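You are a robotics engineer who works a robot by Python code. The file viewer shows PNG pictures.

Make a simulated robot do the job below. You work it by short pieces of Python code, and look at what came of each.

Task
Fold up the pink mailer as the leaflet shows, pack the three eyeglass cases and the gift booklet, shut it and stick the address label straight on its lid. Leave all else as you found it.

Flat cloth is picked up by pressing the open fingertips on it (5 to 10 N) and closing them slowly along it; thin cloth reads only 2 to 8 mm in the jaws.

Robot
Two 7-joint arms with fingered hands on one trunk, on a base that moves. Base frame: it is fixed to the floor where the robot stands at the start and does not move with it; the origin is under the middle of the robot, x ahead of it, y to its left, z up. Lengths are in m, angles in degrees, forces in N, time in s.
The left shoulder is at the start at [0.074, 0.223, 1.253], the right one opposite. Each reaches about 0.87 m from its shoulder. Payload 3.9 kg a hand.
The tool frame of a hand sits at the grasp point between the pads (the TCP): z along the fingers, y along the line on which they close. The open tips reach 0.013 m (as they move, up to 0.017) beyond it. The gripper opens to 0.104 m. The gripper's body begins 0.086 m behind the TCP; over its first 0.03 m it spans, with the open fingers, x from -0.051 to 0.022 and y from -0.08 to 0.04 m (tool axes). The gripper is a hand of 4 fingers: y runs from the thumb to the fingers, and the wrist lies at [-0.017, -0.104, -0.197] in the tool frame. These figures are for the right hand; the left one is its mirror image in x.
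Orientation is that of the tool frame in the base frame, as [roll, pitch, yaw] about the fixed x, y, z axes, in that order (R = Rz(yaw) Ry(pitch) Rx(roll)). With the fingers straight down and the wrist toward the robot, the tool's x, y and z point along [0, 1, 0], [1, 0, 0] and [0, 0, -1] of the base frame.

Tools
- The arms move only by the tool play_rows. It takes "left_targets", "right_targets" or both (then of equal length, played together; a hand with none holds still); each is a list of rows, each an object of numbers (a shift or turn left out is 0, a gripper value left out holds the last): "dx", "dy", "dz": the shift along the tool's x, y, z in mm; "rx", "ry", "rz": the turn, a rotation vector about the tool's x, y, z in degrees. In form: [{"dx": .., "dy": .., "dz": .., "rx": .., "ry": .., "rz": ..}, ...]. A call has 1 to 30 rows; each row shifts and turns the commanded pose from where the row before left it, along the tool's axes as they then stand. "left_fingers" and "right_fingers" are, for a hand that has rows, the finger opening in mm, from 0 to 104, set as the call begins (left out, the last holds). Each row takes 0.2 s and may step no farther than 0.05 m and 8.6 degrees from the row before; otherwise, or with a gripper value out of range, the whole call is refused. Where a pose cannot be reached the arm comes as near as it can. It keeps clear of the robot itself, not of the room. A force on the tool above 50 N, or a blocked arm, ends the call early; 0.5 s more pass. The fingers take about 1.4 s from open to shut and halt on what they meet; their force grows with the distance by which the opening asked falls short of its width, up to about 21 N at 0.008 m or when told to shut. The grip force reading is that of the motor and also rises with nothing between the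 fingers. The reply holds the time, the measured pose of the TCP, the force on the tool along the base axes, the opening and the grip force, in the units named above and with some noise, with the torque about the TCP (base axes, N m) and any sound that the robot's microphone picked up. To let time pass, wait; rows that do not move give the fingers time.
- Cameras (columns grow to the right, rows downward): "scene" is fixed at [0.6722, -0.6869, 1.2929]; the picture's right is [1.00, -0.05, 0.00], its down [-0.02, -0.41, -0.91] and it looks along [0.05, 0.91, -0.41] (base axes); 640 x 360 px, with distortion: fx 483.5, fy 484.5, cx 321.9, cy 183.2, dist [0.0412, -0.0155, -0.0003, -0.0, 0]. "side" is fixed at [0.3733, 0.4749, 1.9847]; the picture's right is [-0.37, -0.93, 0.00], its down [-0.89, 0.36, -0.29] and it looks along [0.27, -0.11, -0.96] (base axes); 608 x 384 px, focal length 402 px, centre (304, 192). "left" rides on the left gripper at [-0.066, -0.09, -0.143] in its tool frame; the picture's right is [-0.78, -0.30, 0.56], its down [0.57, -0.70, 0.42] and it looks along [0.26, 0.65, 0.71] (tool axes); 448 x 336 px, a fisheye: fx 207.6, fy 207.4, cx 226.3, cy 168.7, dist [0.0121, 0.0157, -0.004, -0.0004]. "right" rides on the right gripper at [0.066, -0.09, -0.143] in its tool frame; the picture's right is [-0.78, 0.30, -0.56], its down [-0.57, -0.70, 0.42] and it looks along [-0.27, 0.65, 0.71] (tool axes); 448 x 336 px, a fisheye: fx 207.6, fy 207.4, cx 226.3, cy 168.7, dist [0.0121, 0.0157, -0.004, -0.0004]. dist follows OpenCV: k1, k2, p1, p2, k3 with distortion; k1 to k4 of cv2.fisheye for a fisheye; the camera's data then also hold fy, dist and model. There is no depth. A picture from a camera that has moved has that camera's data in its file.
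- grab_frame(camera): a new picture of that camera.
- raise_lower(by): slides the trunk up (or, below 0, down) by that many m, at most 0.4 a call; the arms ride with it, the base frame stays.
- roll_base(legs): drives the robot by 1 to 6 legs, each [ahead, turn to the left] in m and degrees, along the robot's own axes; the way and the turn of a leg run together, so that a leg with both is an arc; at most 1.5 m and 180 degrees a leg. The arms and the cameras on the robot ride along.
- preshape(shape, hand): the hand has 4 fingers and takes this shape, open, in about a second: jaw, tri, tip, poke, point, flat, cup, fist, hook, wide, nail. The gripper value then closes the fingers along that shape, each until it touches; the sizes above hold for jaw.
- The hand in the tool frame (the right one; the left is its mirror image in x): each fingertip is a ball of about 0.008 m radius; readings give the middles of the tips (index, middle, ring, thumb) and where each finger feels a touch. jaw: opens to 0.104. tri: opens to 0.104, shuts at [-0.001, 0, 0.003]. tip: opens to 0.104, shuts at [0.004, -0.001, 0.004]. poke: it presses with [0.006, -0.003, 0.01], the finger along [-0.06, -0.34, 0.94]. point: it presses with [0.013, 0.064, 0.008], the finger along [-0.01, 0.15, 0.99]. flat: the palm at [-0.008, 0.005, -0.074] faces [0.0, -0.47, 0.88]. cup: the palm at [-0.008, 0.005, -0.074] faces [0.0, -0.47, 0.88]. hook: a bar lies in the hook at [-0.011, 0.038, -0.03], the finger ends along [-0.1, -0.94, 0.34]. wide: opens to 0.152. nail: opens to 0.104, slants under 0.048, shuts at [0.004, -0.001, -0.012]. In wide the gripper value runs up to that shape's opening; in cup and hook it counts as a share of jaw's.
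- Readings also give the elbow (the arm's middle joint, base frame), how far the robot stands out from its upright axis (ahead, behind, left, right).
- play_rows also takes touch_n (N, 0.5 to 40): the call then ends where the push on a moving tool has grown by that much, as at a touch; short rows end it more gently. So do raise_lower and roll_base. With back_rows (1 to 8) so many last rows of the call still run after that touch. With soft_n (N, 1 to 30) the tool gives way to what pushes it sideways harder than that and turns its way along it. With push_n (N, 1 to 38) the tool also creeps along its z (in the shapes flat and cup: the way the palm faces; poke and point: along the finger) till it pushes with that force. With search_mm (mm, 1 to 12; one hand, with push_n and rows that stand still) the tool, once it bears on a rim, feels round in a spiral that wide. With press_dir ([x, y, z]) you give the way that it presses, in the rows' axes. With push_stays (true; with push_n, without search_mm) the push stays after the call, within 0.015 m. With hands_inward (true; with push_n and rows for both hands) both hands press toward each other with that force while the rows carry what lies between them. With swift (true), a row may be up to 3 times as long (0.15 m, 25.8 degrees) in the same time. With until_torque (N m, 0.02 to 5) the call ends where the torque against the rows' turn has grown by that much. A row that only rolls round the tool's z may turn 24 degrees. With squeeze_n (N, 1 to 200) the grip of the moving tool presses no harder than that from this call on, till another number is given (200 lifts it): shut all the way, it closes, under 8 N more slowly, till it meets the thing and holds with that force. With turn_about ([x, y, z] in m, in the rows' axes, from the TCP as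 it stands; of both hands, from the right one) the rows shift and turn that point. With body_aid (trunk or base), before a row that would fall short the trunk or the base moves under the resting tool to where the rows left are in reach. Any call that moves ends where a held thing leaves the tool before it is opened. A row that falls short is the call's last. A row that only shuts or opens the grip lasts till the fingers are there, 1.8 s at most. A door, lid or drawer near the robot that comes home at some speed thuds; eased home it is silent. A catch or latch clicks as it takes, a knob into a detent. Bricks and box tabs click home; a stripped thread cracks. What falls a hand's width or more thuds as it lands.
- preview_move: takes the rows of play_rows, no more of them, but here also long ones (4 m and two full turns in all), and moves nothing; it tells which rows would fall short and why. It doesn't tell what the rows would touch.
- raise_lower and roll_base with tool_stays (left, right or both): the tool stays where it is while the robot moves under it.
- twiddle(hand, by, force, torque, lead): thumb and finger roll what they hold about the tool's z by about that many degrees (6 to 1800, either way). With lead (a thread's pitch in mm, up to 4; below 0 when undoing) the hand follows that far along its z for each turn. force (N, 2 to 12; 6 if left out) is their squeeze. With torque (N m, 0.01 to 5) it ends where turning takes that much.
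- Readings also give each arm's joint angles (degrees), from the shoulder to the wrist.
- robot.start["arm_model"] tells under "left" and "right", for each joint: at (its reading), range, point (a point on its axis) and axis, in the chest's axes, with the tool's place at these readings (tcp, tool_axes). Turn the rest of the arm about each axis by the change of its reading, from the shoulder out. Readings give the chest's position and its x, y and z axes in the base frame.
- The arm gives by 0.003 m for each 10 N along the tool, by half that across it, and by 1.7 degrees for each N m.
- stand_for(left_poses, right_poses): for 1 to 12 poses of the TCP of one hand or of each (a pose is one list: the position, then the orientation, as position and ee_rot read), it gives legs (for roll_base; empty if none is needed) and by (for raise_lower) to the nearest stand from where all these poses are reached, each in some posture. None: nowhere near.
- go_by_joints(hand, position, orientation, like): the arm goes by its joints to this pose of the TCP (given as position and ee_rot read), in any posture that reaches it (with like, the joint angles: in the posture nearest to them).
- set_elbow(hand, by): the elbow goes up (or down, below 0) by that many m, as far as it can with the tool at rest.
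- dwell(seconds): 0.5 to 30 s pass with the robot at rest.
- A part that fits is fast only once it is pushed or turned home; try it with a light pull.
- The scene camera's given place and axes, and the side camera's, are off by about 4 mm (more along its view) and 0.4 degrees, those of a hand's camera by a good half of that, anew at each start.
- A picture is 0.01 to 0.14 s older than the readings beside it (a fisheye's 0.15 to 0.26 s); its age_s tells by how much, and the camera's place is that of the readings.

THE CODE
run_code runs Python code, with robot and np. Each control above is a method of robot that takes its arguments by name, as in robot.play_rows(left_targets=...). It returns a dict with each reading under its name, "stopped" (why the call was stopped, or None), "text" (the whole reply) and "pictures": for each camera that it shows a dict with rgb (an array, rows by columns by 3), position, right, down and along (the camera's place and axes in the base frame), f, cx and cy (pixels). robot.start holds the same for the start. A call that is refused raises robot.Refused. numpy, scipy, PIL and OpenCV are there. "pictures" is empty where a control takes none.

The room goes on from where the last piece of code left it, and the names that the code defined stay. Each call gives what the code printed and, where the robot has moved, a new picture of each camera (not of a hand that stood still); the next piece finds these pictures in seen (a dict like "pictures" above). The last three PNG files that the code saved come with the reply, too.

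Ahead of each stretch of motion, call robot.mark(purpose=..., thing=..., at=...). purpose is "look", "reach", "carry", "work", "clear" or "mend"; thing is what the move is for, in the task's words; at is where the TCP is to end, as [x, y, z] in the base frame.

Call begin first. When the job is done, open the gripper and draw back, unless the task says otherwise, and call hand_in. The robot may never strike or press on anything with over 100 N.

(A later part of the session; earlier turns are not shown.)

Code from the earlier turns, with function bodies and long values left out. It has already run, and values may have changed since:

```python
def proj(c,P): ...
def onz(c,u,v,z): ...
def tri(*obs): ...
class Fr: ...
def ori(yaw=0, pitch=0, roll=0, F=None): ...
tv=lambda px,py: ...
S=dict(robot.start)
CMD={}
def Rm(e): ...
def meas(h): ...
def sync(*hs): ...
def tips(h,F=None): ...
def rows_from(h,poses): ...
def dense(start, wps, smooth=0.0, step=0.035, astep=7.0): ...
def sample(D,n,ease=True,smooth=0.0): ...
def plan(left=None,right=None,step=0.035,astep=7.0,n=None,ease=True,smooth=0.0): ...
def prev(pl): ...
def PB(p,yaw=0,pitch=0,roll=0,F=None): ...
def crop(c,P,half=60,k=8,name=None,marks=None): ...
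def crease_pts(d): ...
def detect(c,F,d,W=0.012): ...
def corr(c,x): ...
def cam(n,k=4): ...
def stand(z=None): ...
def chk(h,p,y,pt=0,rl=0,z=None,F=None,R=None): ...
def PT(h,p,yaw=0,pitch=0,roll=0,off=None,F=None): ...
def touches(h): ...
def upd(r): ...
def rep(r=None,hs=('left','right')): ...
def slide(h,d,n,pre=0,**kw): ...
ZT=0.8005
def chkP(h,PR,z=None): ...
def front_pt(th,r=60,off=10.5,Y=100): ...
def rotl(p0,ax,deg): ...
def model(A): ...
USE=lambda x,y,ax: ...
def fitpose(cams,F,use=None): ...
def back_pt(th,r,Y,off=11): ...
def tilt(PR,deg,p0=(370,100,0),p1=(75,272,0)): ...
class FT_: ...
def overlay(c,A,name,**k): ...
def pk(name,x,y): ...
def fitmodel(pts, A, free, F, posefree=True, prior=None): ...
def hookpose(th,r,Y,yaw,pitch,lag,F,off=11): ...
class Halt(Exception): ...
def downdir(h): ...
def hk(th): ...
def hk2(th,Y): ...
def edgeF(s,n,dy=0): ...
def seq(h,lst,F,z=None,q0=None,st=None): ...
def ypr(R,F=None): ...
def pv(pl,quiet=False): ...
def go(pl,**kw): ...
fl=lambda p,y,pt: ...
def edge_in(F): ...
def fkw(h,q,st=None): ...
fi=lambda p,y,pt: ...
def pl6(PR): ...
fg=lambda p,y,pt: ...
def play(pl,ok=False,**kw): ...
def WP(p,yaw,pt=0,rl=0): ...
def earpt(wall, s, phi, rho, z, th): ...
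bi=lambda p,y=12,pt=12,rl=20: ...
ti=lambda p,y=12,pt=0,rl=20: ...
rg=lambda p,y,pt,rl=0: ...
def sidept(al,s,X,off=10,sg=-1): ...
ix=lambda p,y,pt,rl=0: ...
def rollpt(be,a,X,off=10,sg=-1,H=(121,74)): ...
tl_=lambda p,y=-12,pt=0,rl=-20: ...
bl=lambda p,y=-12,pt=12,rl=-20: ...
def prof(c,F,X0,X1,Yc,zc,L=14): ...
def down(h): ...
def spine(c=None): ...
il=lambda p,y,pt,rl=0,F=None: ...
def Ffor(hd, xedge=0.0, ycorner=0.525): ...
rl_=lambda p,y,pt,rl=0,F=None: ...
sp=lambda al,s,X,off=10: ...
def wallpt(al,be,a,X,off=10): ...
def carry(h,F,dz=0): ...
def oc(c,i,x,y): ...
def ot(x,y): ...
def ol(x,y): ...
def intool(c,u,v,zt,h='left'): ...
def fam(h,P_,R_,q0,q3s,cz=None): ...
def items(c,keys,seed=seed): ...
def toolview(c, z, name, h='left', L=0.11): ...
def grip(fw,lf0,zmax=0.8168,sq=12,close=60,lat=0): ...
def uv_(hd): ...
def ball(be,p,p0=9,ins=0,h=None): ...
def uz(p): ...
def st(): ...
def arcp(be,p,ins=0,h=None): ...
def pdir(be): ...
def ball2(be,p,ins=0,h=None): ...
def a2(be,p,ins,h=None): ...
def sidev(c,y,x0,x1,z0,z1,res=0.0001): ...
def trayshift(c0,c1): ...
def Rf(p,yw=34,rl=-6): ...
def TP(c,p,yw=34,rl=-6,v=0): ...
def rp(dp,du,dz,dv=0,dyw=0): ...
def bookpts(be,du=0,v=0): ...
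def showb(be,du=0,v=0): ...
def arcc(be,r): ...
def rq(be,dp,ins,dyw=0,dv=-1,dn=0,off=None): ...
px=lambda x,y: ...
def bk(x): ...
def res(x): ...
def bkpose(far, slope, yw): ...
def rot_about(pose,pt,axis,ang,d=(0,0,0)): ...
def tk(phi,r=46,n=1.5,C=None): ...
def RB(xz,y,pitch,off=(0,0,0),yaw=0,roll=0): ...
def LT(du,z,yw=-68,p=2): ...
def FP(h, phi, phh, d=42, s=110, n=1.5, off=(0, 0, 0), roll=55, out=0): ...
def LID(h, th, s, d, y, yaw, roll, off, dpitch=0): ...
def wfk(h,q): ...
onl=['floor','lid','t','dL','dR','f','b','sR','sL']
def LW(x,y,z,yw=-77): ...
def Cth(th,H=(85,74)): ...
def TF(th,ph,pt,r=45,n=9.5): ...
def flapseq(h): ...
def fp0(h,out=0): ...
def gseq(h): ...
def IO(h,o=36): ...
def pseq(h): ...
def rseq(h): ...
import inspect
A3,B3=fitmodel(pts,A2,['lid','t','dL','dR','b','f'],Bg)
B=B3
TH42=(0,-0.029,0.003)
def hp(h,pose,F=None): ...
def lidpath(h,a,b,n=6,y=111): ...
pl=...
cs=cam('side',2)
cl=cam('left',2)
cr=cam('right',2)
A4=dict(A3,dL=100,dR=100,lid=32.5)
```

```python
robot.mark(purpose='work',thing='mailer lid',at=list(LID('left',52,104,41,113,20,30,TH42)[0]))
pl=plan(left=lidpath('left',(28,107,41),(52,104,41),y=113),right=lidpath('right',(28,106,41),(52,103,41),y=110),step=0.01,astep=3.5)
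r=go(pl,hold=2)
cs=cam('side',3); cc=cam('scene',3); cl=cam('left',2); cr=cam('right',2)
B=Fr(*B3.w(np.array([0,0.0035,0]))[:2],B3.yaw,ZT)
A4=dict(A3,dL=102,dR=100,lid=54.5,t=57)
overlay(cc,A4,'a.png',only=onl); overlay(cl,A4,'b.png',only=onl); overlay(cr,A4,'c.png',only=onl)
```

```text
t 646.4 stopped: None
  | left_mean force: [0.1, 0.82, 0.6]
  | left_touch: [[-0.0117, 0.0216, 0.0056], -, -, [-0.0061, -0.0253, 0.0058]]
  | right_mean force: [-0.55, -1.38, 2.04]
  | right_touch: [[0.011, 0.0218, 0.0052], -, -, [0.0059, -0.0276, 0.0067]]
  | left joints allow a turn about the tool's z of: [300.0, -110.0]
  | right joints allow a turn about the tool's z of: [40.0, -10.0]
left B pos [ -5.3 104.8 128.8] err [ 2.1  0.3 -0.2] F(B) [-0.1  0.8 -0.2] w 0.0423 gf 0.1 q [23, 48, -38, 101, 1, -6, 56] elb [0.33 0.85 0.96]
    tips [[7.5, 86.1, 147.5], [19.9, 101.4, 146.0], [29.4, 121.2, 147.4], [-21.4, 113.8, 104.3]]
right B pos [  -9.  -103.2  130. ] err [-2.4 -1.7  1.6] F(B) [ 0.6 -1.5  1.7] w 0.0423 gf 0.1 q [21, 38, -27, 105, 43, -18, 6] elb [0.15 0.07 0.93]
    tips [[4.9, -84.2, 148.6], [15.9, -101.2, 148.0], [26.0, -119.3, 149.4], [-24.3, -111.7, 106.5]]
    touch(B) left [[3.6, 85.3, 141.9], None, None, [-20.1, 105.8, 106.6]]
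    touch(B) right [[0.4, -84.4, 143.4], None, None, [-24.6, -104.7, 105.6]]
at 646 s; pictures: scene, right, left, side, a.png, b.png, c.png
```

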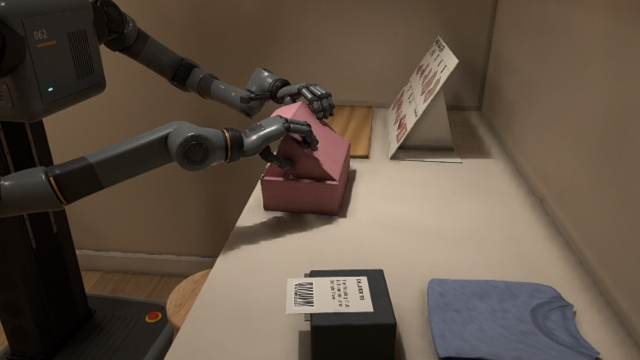

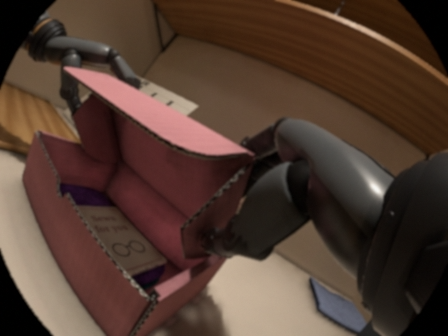

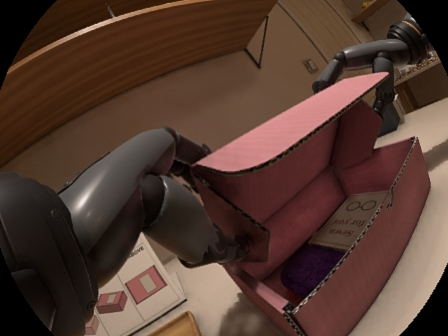

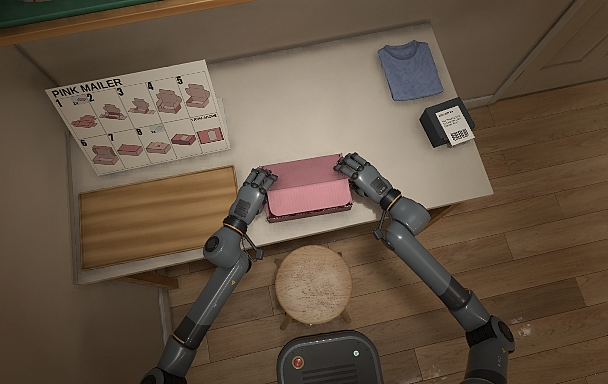

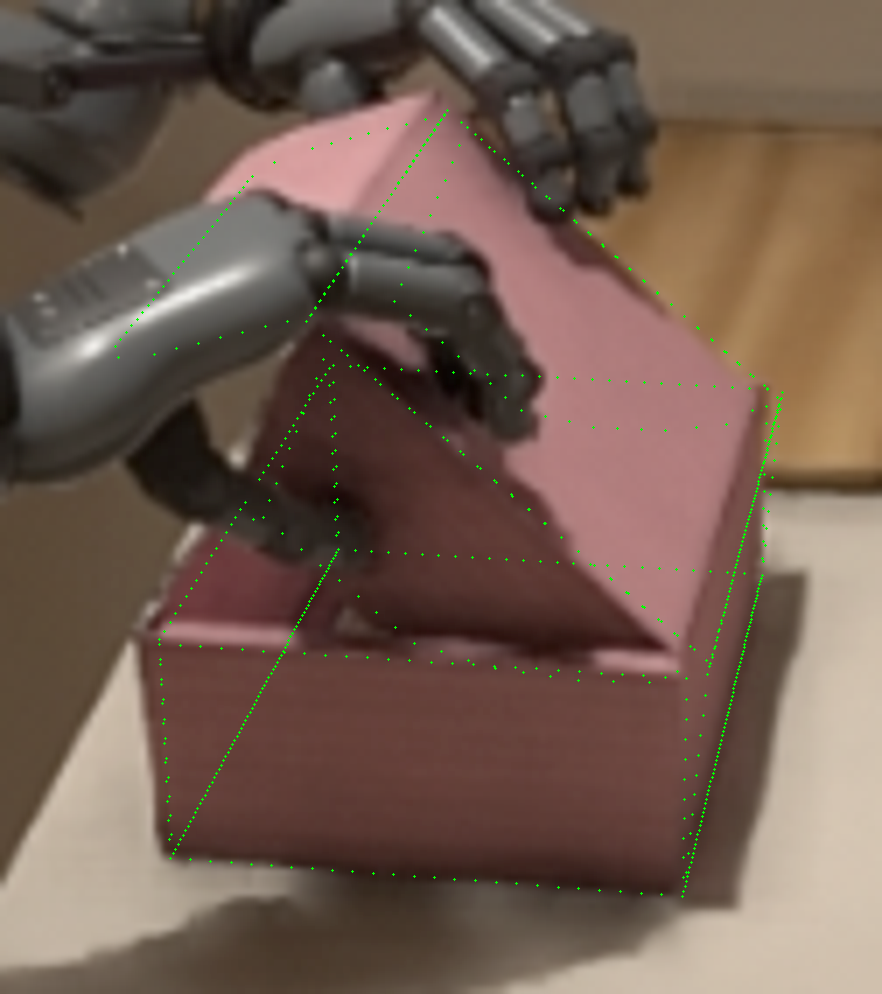

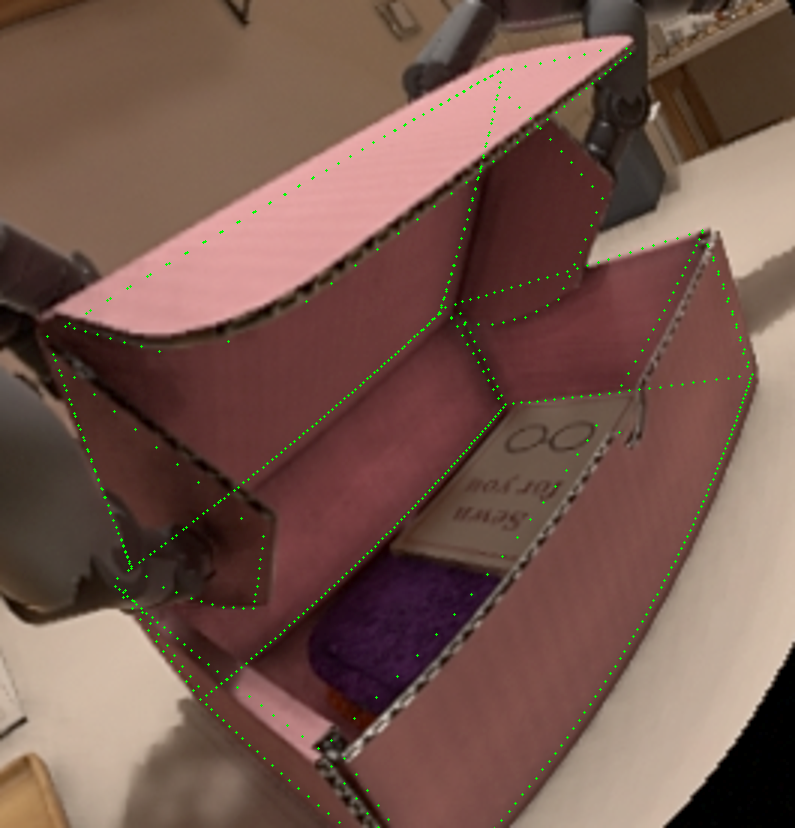

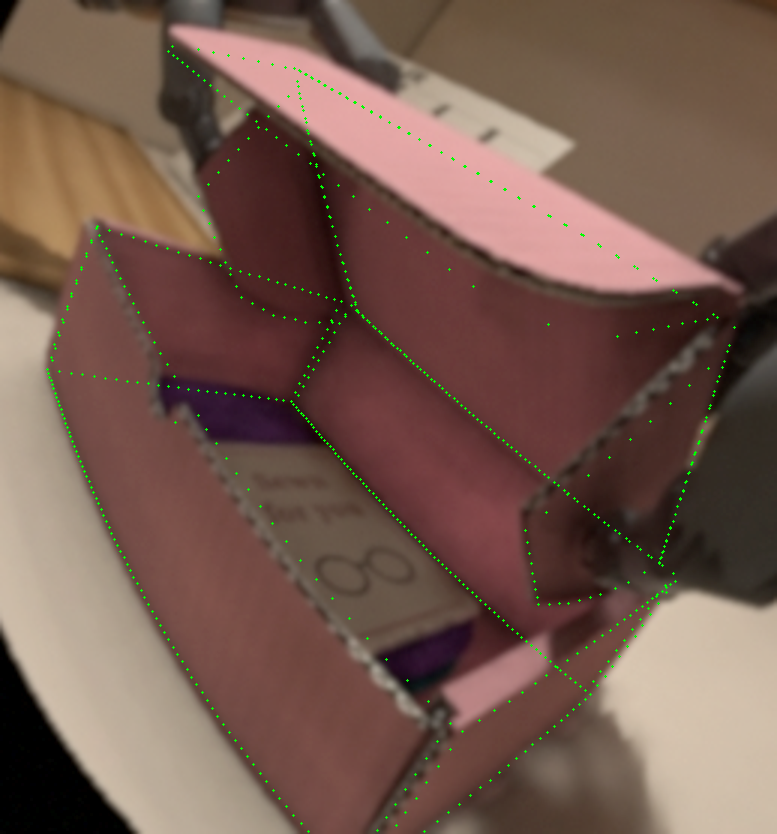

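```python
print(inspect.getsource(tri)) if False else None
A4=dict(A3,dL=102,dR=100,lid=51,b=88,t=57)
overlay(cs,A4,'d.png',only=onl)
print(B.b(tri([pk('b.png',42,318),pk('a.png',437,92)])[0] if isinstance(tri([pk('b.png',42,318),pk('a.png',437,92)]),tuple) else tri([pk('b.png',42,318),pk('a.png',437,92)]))*1000)
```

```text
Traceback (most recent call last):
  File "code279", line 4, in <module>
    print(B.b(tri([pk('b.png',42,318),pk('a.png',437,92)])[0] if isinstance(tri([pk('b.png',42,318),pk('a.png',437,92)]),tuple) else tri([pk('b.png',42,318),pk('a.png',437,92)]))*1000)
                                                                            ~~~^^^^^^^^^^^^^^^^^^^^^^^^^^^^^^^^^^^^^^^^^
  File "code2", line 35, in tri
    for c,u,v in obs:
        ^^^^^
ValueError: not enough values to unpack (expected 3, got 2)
at 646 s; pictures: d.png
```

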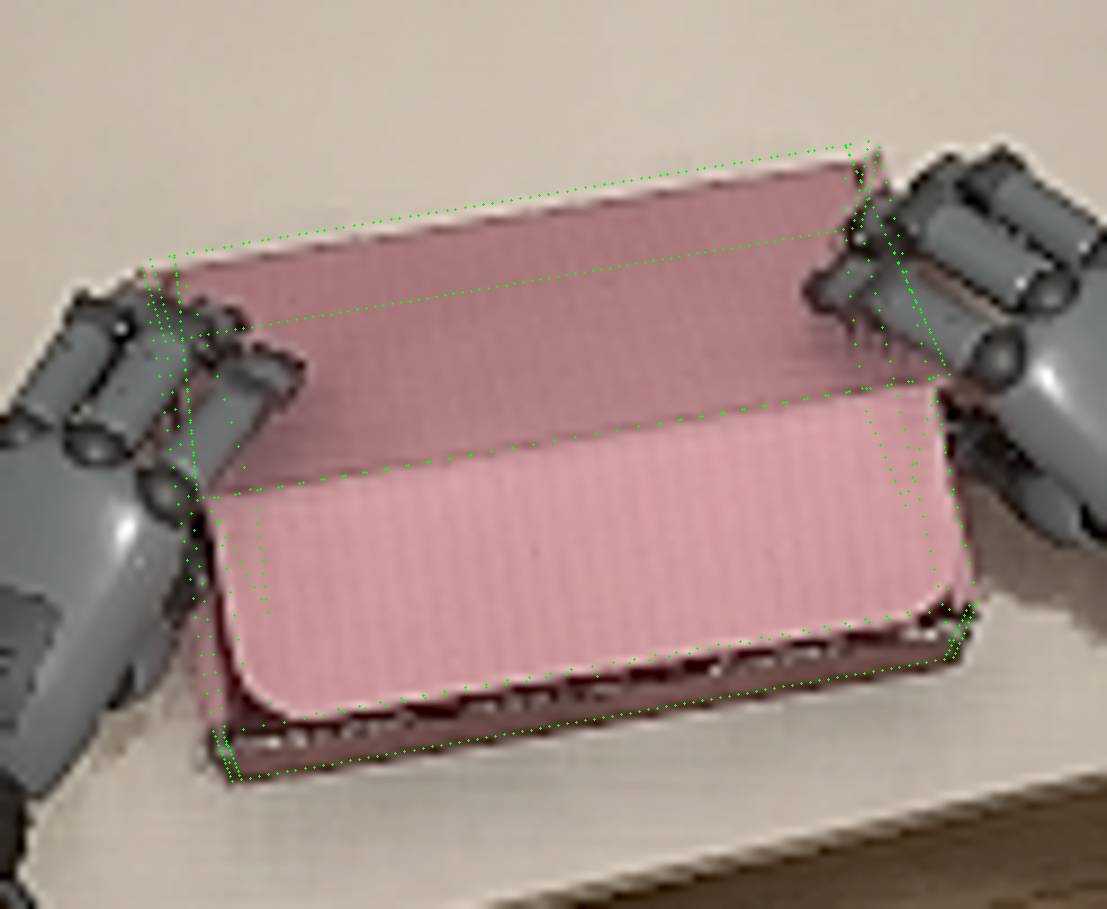

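```python
def T3(*o):
    r=tri(*o); 
    p=r[0] if isinstance(r,tuple) else r
    return (B.b(p)*1000).round(1), [ (proj(c,p)[0]-[u,v]).round(1) for c,u,v in o]
print('C left',T3(pk('b.png',44,319),pk('a.png',437,92),pk('d.png',200,497)))
print('C right',T3(pk('c.png',740,290),pk('d.png',945,380)))
def onY(o,y):
    c,u,v=o; a=B.b(onz(c,u,v,0.9)); p=B.b(np.array(c['position'])); t=(y/1000-p[1])/(a[1]-p[1]); return ((p+t*(a-p))*1000).round(1)
print('tuck tip R end (left cam)',onY(pk('b.png',632,42),-92),' L end (right cam)',onY(pk('c.png',170,30),92))
print('hinge (scene) right',onY(pk('a.png',676,650),-112),'left',onY(pk('a.png',762,390),112))
print('front wall top: left cam right corner',onY(pk('b.png',713,235),-120),' right cam left corner',onY(pk('c.png',92,222),120), 'scene',onY(pk('a.png',142,630),-120))
print('flap R corner (left cam)',onY(pk('b.png',612,180),-101),'flap L corner (right cam)',onY(pk('c.png',202,180),98))
```

```text
C left (array([-36.1, 111. , 178.4]), [array([-1.1, -1.7]), array([0.4, 0.5]), array([0.1, 0.4])])
C right (array([ -38.3, -109.4,  181.2]), [array([-0., -0.]), array([0., 0.])])
tuck tip R end (left cam) [-99.2 -92.  156.5]  L end (right cam) [-100.4   92.   160.1]
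hinge (scene) right [  74.4 -112.    77.4] left [ 78.  112.   77.1]
front wall top: left cam right corner [ -84.  -120.    71.2]  right cam left corner [-83.3 120.   75.6] scene [ -85.  -120.    76.4]
flap R corner (left cam) [ -59.3 -101.   112.5] flap L corner (right cam) [-53.4  98.  114.3]
at 646 s; pictures: none, as the robot has not moved
```

```python
H2=np.array([76.5,76.5]); L2=153.
def TK(th,s,phi,r,y=-12,lift=0,yaw=0):
    t=np.radians(th); u=np.array([-np.sin(t),np.cos(t)]); n=np.array([np.cos(t),np.sin(t)])
    C=H2+L2*u; I=H2+s*u+8*n
    p=np.radians(th+phi); T=C+r*np.array([-np.sin(p),np.cos(p)])+8*np.array([np.cos(p),np.sin(p)])
    d=I-T; pitch=np.degrees(np.arctan2(d[1],d[0])); o=np.linalg.norm(d)-16; m=(I+T)/2
    return PT('right',(m[0],y,m[1]+lift),yaw,pitch,0,off=(0,0,0.0035)),o,pitch,T.round(1),I.round(1)
K=[(48,120,59,55),(50,122,77,51),(52,124,93,46),(54,127,108,41),(61,127,108,41),(69,127,108,40)]
for k in K: print(k,TK(*k)[1:])
print(S['right_fingertips'],S['left_fingertips'])
seq('right',[TK(*k)[0] for k in K],B,q0=S['right_joint angles'])
def shift(pose,d): return (pose[0]+B.R@np.array(d)/1000.,pose[1])
wr=[shift(CMD['right'],(-2,-38,8)),PB((-38,-156,185),12,25,18),PB((-50,-105,208),5,8,8),TK(*K[0],lift=26,y=-40)[0],TK(*K[0],lift=5)[0]]
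pl=plan(right=wr,smooth=0.4)
Lt=shift(CMD['left'],(0,10,-1))
pl['left']=[shift(CMD['left'],(0,4,-0.4))]+[Lt]*(len(pl['right'])-1)
for P,R in pl['right']: print([(B.b(P+R@np.array(o))*1000).round() for o in (IO('right',66),(0,-0.041,0.003),(0,-0.055,-0.012))])
print(pv(pl))
```

```text
(48, 120, 59, 55) (np.float64(69.16193338413346), np.float64(-5.191690542485467), array([-92.1, 170.4]), array([ -7.3, 162.7]))
(50, 122, 77, 51) (np.float64(59.172302238773526), np.float64(8.033451295102237), array([-86.2, 150.5]), array([-11.8, 161. ]))
(52, 124, 93, 46) (np.float64(48.423769781412304), np.float64(19.535091172552626), array([-77. , 137.6]), array([-16.3, 159.1]))
(54, 127, 108, 41) (np.float64(37.71463979904371), np.float64(31.057030983032885), array([-67.6, 129.9]), array([-21.5, 157.6]))
(61, 127, 108, 41) (np.float64(37.71463979904371), np.float64(38.05703098303289), array([-73., 112.]), array([-30.7, 145.1]))
(69, 127, 108, 40) (np.float64(36.96333173232009), np.float64(45.34810067509403), array([-76.4,  91.8]), array([-39.2, 129.5]))
[[0.009, 0.0283, 0.0044], [-0.0113, 0.0285, 0.0032], [-0.0317, 0.0293, -0.0003], [0.0, -0.0291, 0.003]] [[-0.0092, 0.0277, 0.0038], [0.0105, 0.0285, 0.0047], [0.032, 0.0282, -0.0001], [-0.0002, -0.0305, 0.0028]]
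r [-49. -12. 170.] q [ 58.  20. -40.  93.  30. -99.  53.] 0.0 0.0 elb [0.32 0.16 1.01]
r [-50. -12. 159.] q [ 51.  23. -45. 102.  17. -91.  58.] 0.0 0.0 elb [0.29 0.14 0.99]
r [-48. -12. 152.] q [ 46.  26. -50. 106.   4. -83.  63.] 0.0 0.0 elb [0.27 0.13 0.97]
r [-46. -12. 147.] q [ 42.  29. -54. 107. -11. -75.  70.] 0.0 0.0 elb [0.25 0.12 0.96]
r [-54. -12. 131.] q [ 38.  30. -58. 106. -23. -71.  77.] 0.0 0.0 elb [0.23 0.11 0.94]
r [-60. -12. 113.] q [ 35.  31. -62. 104. -36. -67.  86.] 0.0 0.0 elb [0.21 0.11 0.93]
[array([ 13., -98., 160.]), array([ -30., -134.,  100.]), array([ -46., -146.,   99.])]
[array([  11., -120.,  168.]), array([ -34., -156.,  109.]), array([ -51., -167.,  109.])]
[array([   9., -125.,  176.]), array([ -44., -157.,  121.]), array([ -62., -167.,  123.])]
[array([   6., -130.,  184.]), array([ -54., -157.,  134.]), array([ -72., -166.,  138.])]
[array([   3., -136.,  192.]), array([ -63., -157.,  148.]), array([ -81., -165.,  153.])]
[array([   0., -141.,  199.]), array([ -72., -157.,  161.]), array([ -90., -164.,  168.])]
[array([  -3., -130.,  204.]), array([ -78., -146.,  174.]), array([ -96., -151.,  183.])]
[array([  -6., -112.,  207.]), array([ -84., -128.,  186.]), array([-101., -133.,  196.])]
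[array([ -9., -94., 210.]), array([ -89., -110.,  197.]), array([-105., -113.,  209.])]
[array([ -9., -69., 203.]), array([-91., -83., 198.]), array([-105.,  -85.,  213.])]
[array([ -9., -43., 193.]), array([-91., -54., 197.]), array([-104.,  -55.,  213.])]
[array([ -9., -16., 178.]), array([-91., -26., 186.]), array([-103.,  -26.,  202.])]
[array([ -9.,  -2., 167.]), array([-91., -12., 176.]), array([-103.,  -12.,  192.])]
13 rows; every row is in reach
True
at 646 s; pictures: scene, side
```

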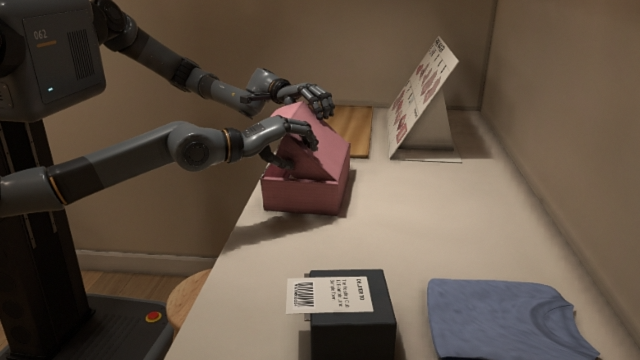

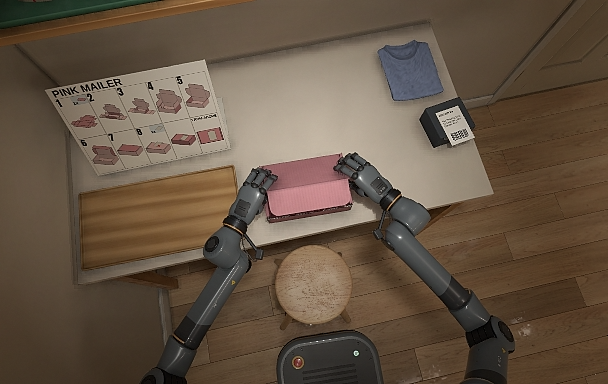

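```python
robot.mark(purpose='reach',thing='tuck flap of the mailer lid',at=list(TK(*K[0],lift=5)[0][0]))
r=go(pl,rf=68,hold=2)
def look(A,names=('scene','left','right'),k=2):
    global cs,cc,cl,cr
    cs=cam('side',k); cc=cam('scene',k); cl=cam('left',k); cr=cam('right',k)
    d={'scene':cc,'side':cs,'left':cl,'right':cr}
    for n,f in zip(names,('a.png','b.png','c.png')): overlay(d[n],A,f,only=onl)
A4=dict(A3,dL=92,dR=92,b=91,lid=47,t=60,f=87)
look(A4)
```

```text
t 649.6 stopped: None
  | left_mean force: [0.86, -0.61, 2.45]
  | left_touch: [[-0.0109, 0.0234, 0.0039], -, -, [-0.0055, -0.0263, 0.0061]]
  | right_mean force: [0.1, 0.2, -0.18]
  | left joints allow a turn about the tool's z of: [300.0, -120.0]
  | right joints allow a turn about the tool's z of: [90.0, -110.0]
right B pos [-50.3 -15.7 176.2] err [-0.9 -3.7  1.1] F(B) [-0.2  1.2  0.9] w 0.068 gf 0.1 q [58, 20, -40, 93, 31, -100, 54] elb [0.32 0.16 1.02]
    tips [[-9.0, -4.1, 168.8], [-9.3, -26.4, 168.0], [-8.8, -48.7, 172.3], [-92.7, -15.7, 177.5]]
left B pos [ -5.7 109.1 129.7] err [ 1.8 -1.9  1.7] F(B) [ 1.4 -0.3  2.3] w 0.0428 gf 0.0 q [23, 49, -37, 100, 1, -5, 56] elb [0.33 0.85 0.96]
    tips [[7.2, 90.4, 148.4], [19.6, 105.7, 146.9], [29.1, 125.5, 148.3], [-21.8, 118.1, 105.2]]
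    touch(B) left [[3.8, 90.4, 145.3], None, None, [-20.5, 110.8, 106.6]]
at 650 s; pictures: scene, right, left, side, a.png, b.png, c.png
```

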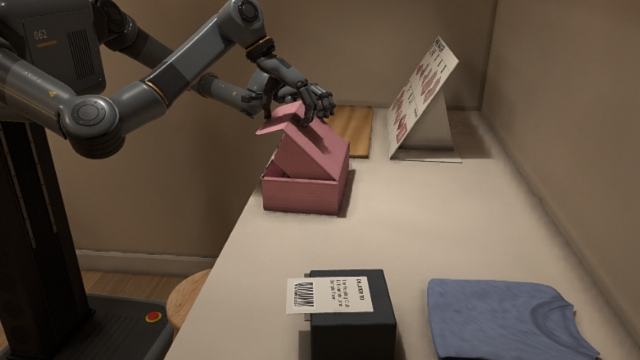

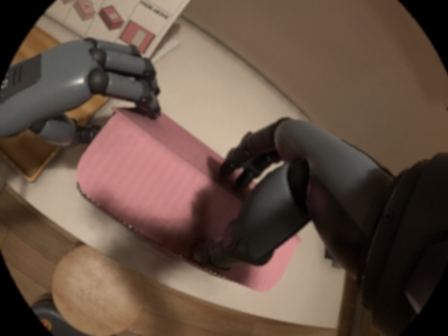

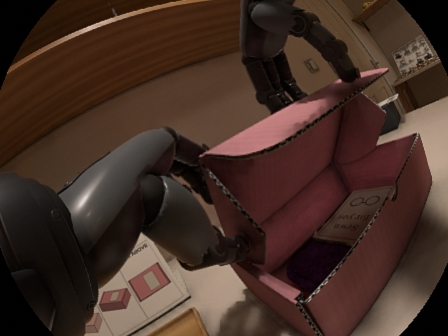

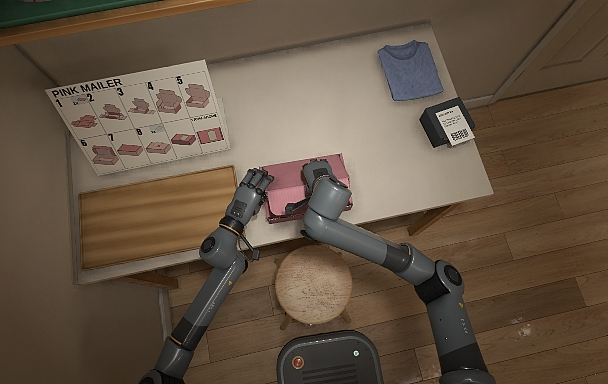

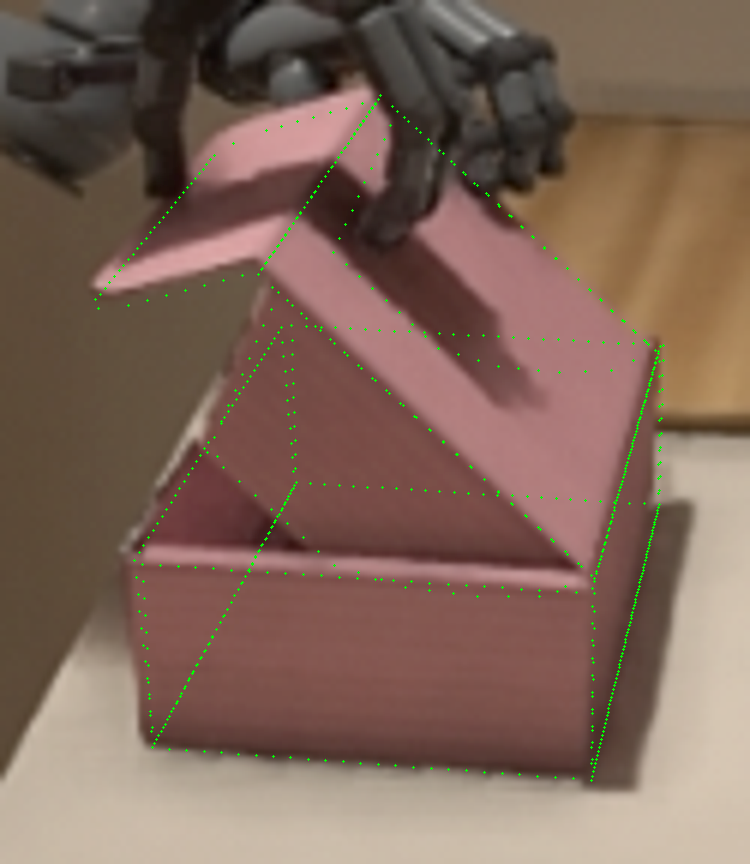

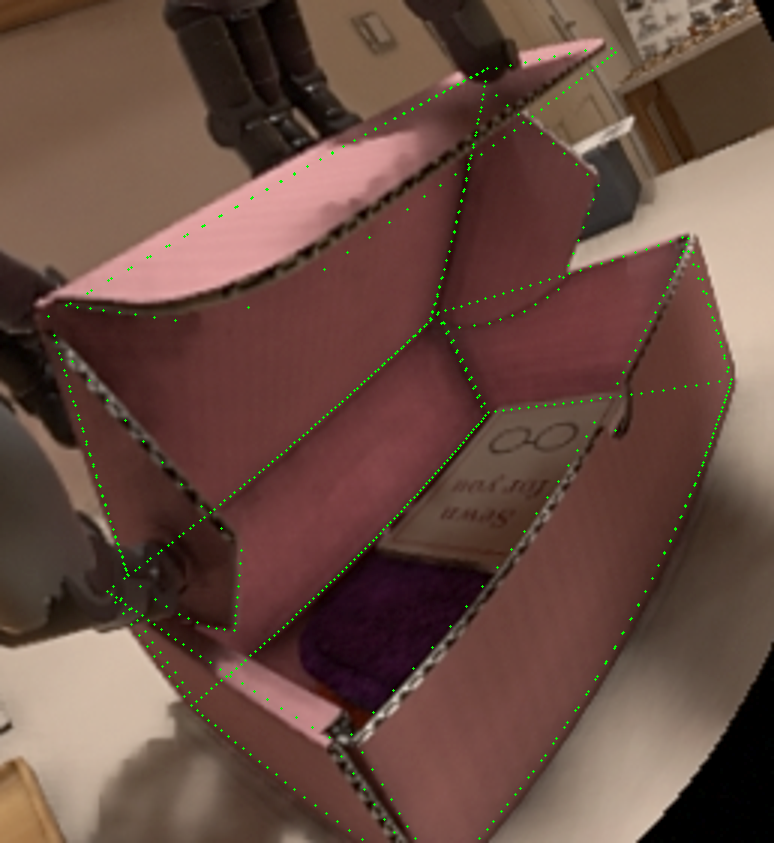

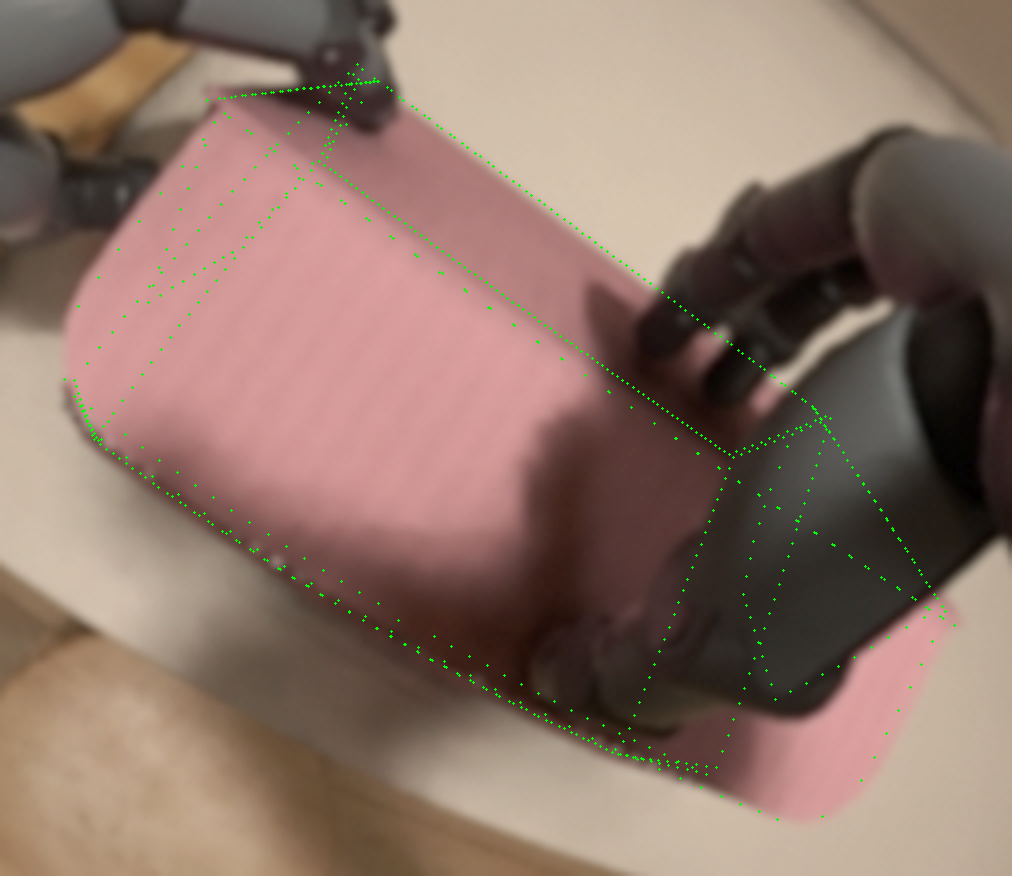

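```python
robot.mark(purpose='work',thing='tuck flap of the mailer lid',at=list(TK(*K[3])[0][0]))
def kpath(a,b,n=3): return [TK(*(np.array(a)+(np.array(b)-np.array(a))*t))[0] for t in np.linspace(0,1,n+1)[1:]]
for i in (1,2,3):
    pl=plan(right=kpath(K[i-1],K[i]),step=0.01,astep=4,ease=False)
    r=go(pl,rf=TK(*K[i])[1],hold=0 if i<3 else 2)
rep(r)
A4.update(lid=53,t=106); look(A4,('scene','left','side'))
```

```text
t 650.9 stopped: None
  | left_touch: [-, -, -, [-0.0069, -0.0275, 0.0062]]
  | right_touch: [[0.0096, 0.03, 0.0079], [-0.0113, 0.0298, 0.0095], [-0.0322, 0.0264, 0.004], [0.0, -0.0293, 0.0083]]
  | right joints allow a turn about the tool's z of: [40.0, -150.0]
right B pos [-50.4 -13.5 160.5] err [-0.9 -1.5  1.2] F(B) [0.7 0.5 2.3] w 0.053 gf 2.2 q [51, 24, -45, 102, 18, -91, 58] elb [0.29 0.14 0.99]
    tips [[-15.5, -3.3, 161.3], [-14.1, -24.7, 161.1], [-17.9, -46.3, 164.7], [-82.7, -13.4, 153.2]]
    touch(B) right [[-19.6, -4.0, 156.7], [-19.7, -24.9, 155.2], [-23.9, -45.8, 160.2], [-78.3, -13.4, 148.3]]
t 652.0 stopped: None
  | left_touch: [-, -, -, [-0.0058, -0.0273, 0.0068]]
  | right_touch: [[0.0097, 0.0265, 0.0067], [-0.0111, 0.0263, 0.0073], -, [0.0002, -0.0264, 0.0098]]
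  | right joints allow a turn about the tool's z of: [70.0, -240.0]
right B pos [-48.4 -12.6 155.1] err [-0.6 -0.6  3.4] F(B) [-1.2 -0.2  2.8] w 0.0464 gf 1.9 q [47, 27, -50, 106, 5, -84, 64] elb [0.27 0.12 0.98]
    tips [[-16.9, -2.4, 162.2], [-16.2, -24.7, 162.0], [-19.8, -44.1, 164.3], [-75.8, -12.2, 142.5]]
    touch(B) right [[-21.1, -3.0, 157.6], [-21.2, -23.8, 157.0], None, [-70.0, -12.3, 137.0]]
t 653.5 stopped: None
  | left_mean force: [0.29, 0.62, -0.84]
  | left_touch: [-, -, -, [-0.0054, -0.0262, 0.0055]]
  | right_mean force: [-0.51, -0.79, 2.82]
  | right_touch: [[0.0084, 0.0224, 0.0053], [-0.0114, 0.0228, 0.006], -, [-0.0003, -0.023, 0.0085]]
  | right joints allow a turn about the tool's z of: [80.0, -260.0]
right B pos [-48.9 -13.  150.4] err [-2.6 -1.   3.6] F(B) [ 0.7 -1.4  1.7] w 0.0405 gf 5.0 q [43, 29, -55, 108, -10, -76, 70] elb [0.25 0.11 0.96]
    tips [[-23.3, -3.8, 161.8], [-21.6, -23.9, 161.7], [-25.1, -45.5, 164.2], [-70.5, -12.0, 134.1]]
    touch(B) right [[-27.0, -4.6, 157.3], [-26.3, -24.4, 156.9], None, [-64.3, -13.3, 131.3]]
t 653.5 stopped: None
  | left_mean force: [0.29, 0.62, -0.84]
  | left_touch: [-, -, -, [-0.0054, -0.0262, 0.0055]]
  | right_mean force: [-0.51, -0.79, 2.82]
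  | right_touch: [[0.0084, 0.0224, 0.0053], [-0.0114, 0.0228, 0.006], -, [-0.0003, -0.023, 0.0085]]
  | right joints allow a turn about the tool's z of: [80.0, -260.0]
left B pos [ -4.6 110.6 129.3] err [ 2.8 -0.4  1.3] F(B) [-0.   0.5 -0.7] w 0.0423 gf 0.1 q [23, 50, -37, 100, 1, -5, 56] elb [0.33 0.85 0.96]
    tips [[8.6, 91.8, 148.1], [20.6, 107.1, 146.6], [30.1, 126.9, 148.0], [-18.5, 119.3, 105.3]]
right B pos [-48.9 -13.  150.4] err [-2.6 -1.   3.6] F(B) [ 0.7 -1.4  1.7] w 0.0405 gf 5.0 q [43, 29, -55, 108, -10, -76, 70] elb [0.25 0.11 0.96]
    tips [[-23.3, -3.8, 161.8], [-21.6, -23.9, 161.7], [-25.1, -45.5, 164.2], [-70.5, -12.0, 134.1]]
    touch(B) left [None, None, None, [-19.6, 112.6, 106.6]]
    touch(B) right [[-27.0, -4.6, 157.3], [-26.3, -24.4, 156.9], None, [-64.3, -13.3, 131.3]]
at 653 s; pictures: scene, right, side, a.png, b.png, c.png
```

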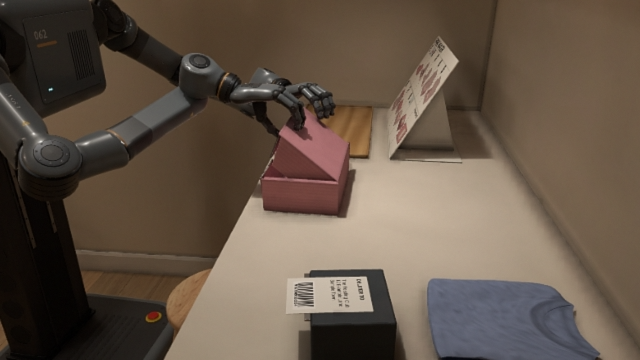

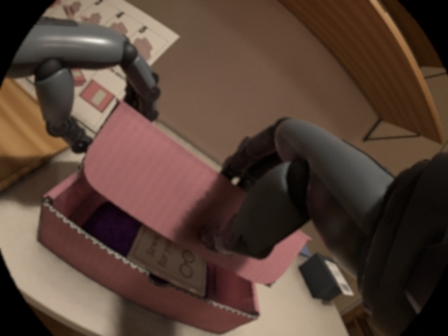

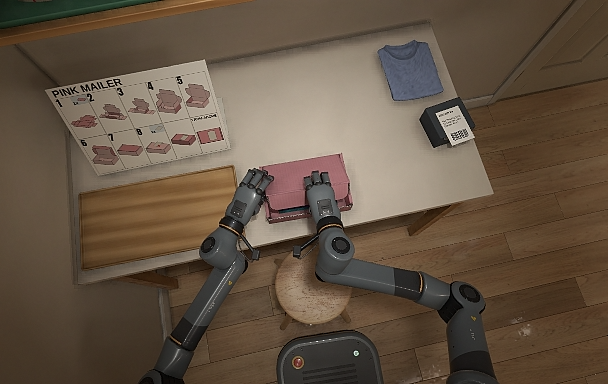

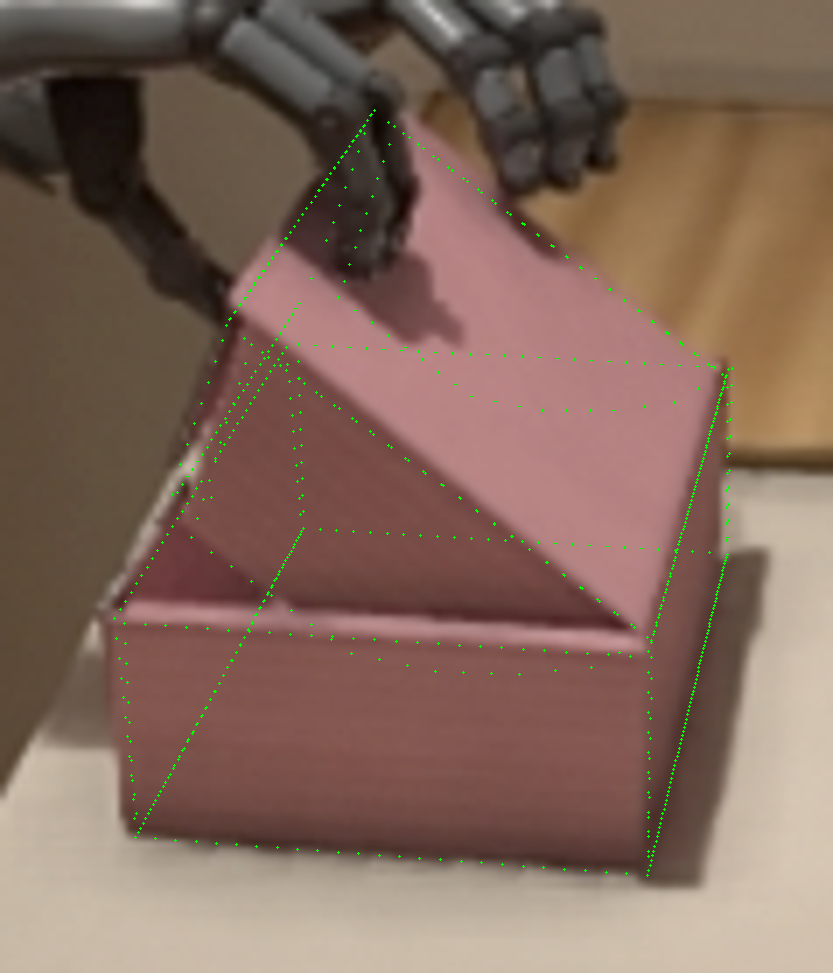

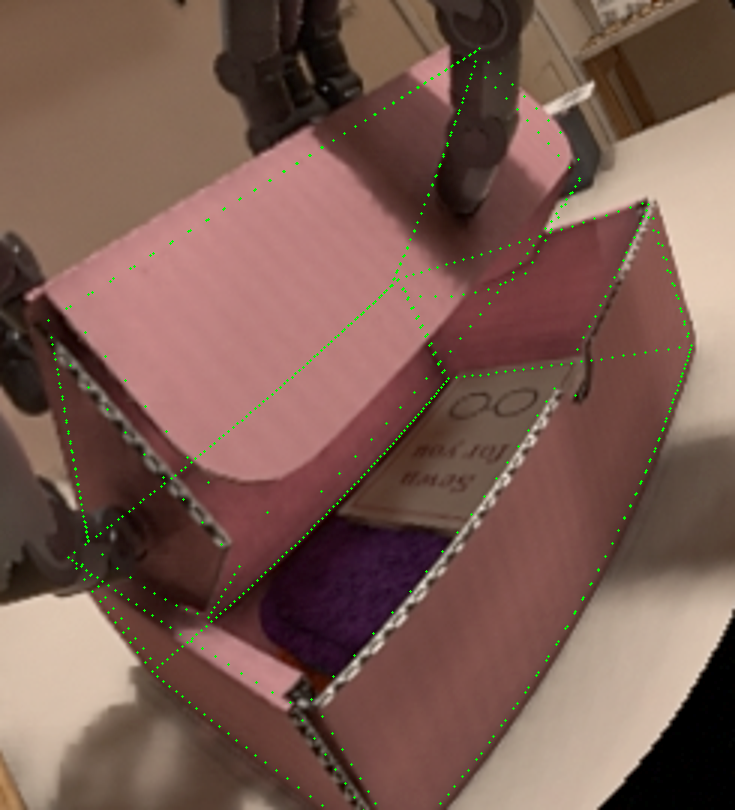

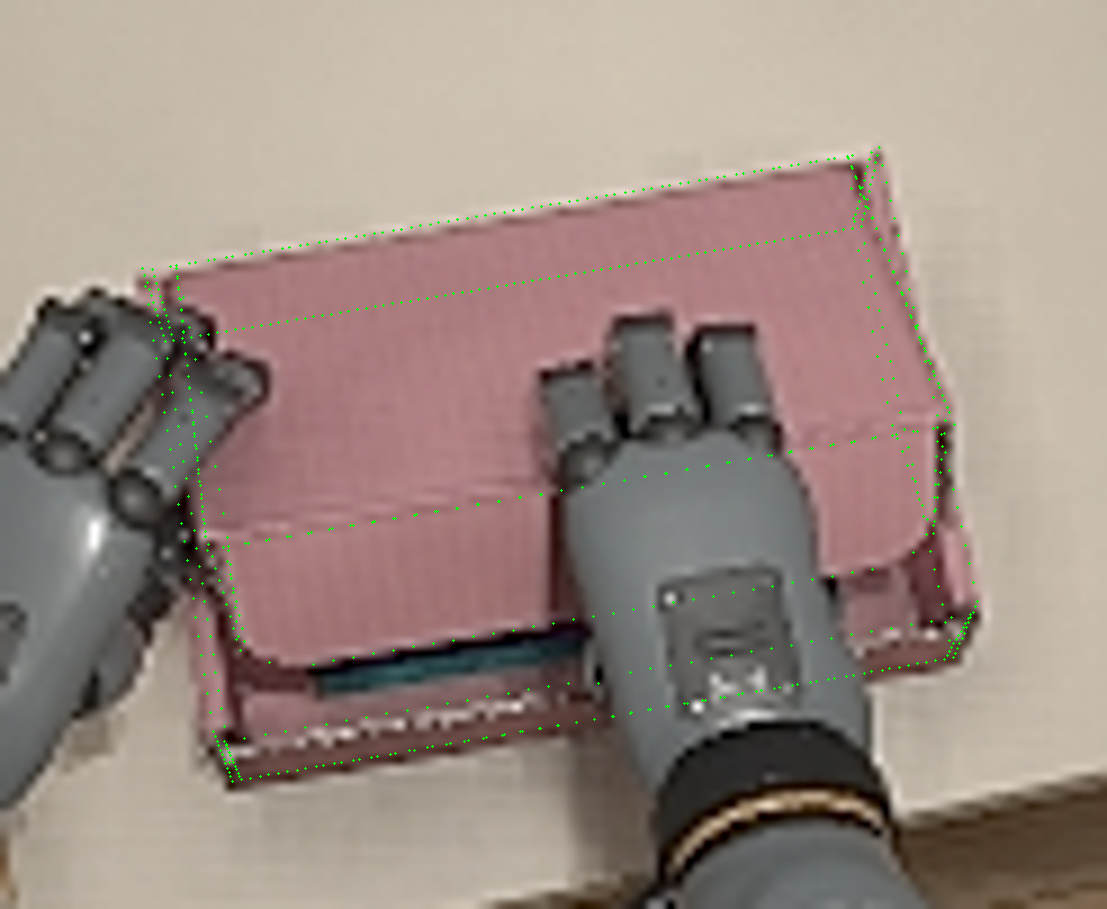

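```python
K4=(64,126,112,42)
robot.mark(purpose='work',thing='mailer lid',at=list(TK(*K4)[0][0]))
pl=plan(right=kpath(K[3],K4),left=[shift(CMD['left'],(-3,14,4))],step=0.01,astep=3,ease=True)
print(TK(*K4)[1:])
r=go(pl,rf=33.5,hold=2)
A4.update(lid=61,t=107); look(A4,('scene','left','right'))
```

```text
(np.float64(37.31934794736036), np.float64(43.48719099751961), array([-71.9, 102.2]), array([-33.2, 138.9]))
t 655.6 stopped: None
  | left_mean force: [0.06, -0.06, -0.27]
  | right_mean force: [-1.6, 0.34, 2.62]
  | right_touch: [[0.0095, 0.0217, 0.0061], [-0.0111, 0.0214, 0.006], [-0.0327, 0.0199, 0.0024], [-0.0002, -0.0205, 0.0079]]
  | left joints allow a turn about the tool's z of: [290.0, -140.0]
  | right joints allow a turn about the tool's z of: [90.0, -120.0]
left B pos [-10.6 125.2 132.6] err [-0.2  0.2  0.6] F(B) [-0.2 -0.6 -1.3] w 0.0425 gf 0.0 q [22, 52, -36, 102, 2, -4, 57] elb [0.33 0.86 0.97]
    tips [[2.6, 106.3, 151.4], [14.6, 121.7, 149.9], [24.1, 141.5, 151.3], [-24.5, 133.9, 108.6]]
right B pos [-56.9 -11.6 127. ] err [-1.9  0.4  3.9] F(B) [-1.6  0.1  2.7] w 0.0376 gf 5.3 q [37, 32, -61, 105, -31, -69, 83] elb [0.22 0.11 0.94]
    tips [[-33.9, -2.2, 142.0], [-34.7, -22.0, 143.1], [-36.8, -43.9, 144.9], [-73.9, -11.2, 107.8]]
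    touch(B) right [[-36.9, -2.0, 137.4], [-37.2, -22.6, 137.3], [-40.7, -44.2, 139.0], [-66.4, -11.8, 107.2]]
at 656 s; pictures: scene, right, left, side, a.png, b.png, c.png
```

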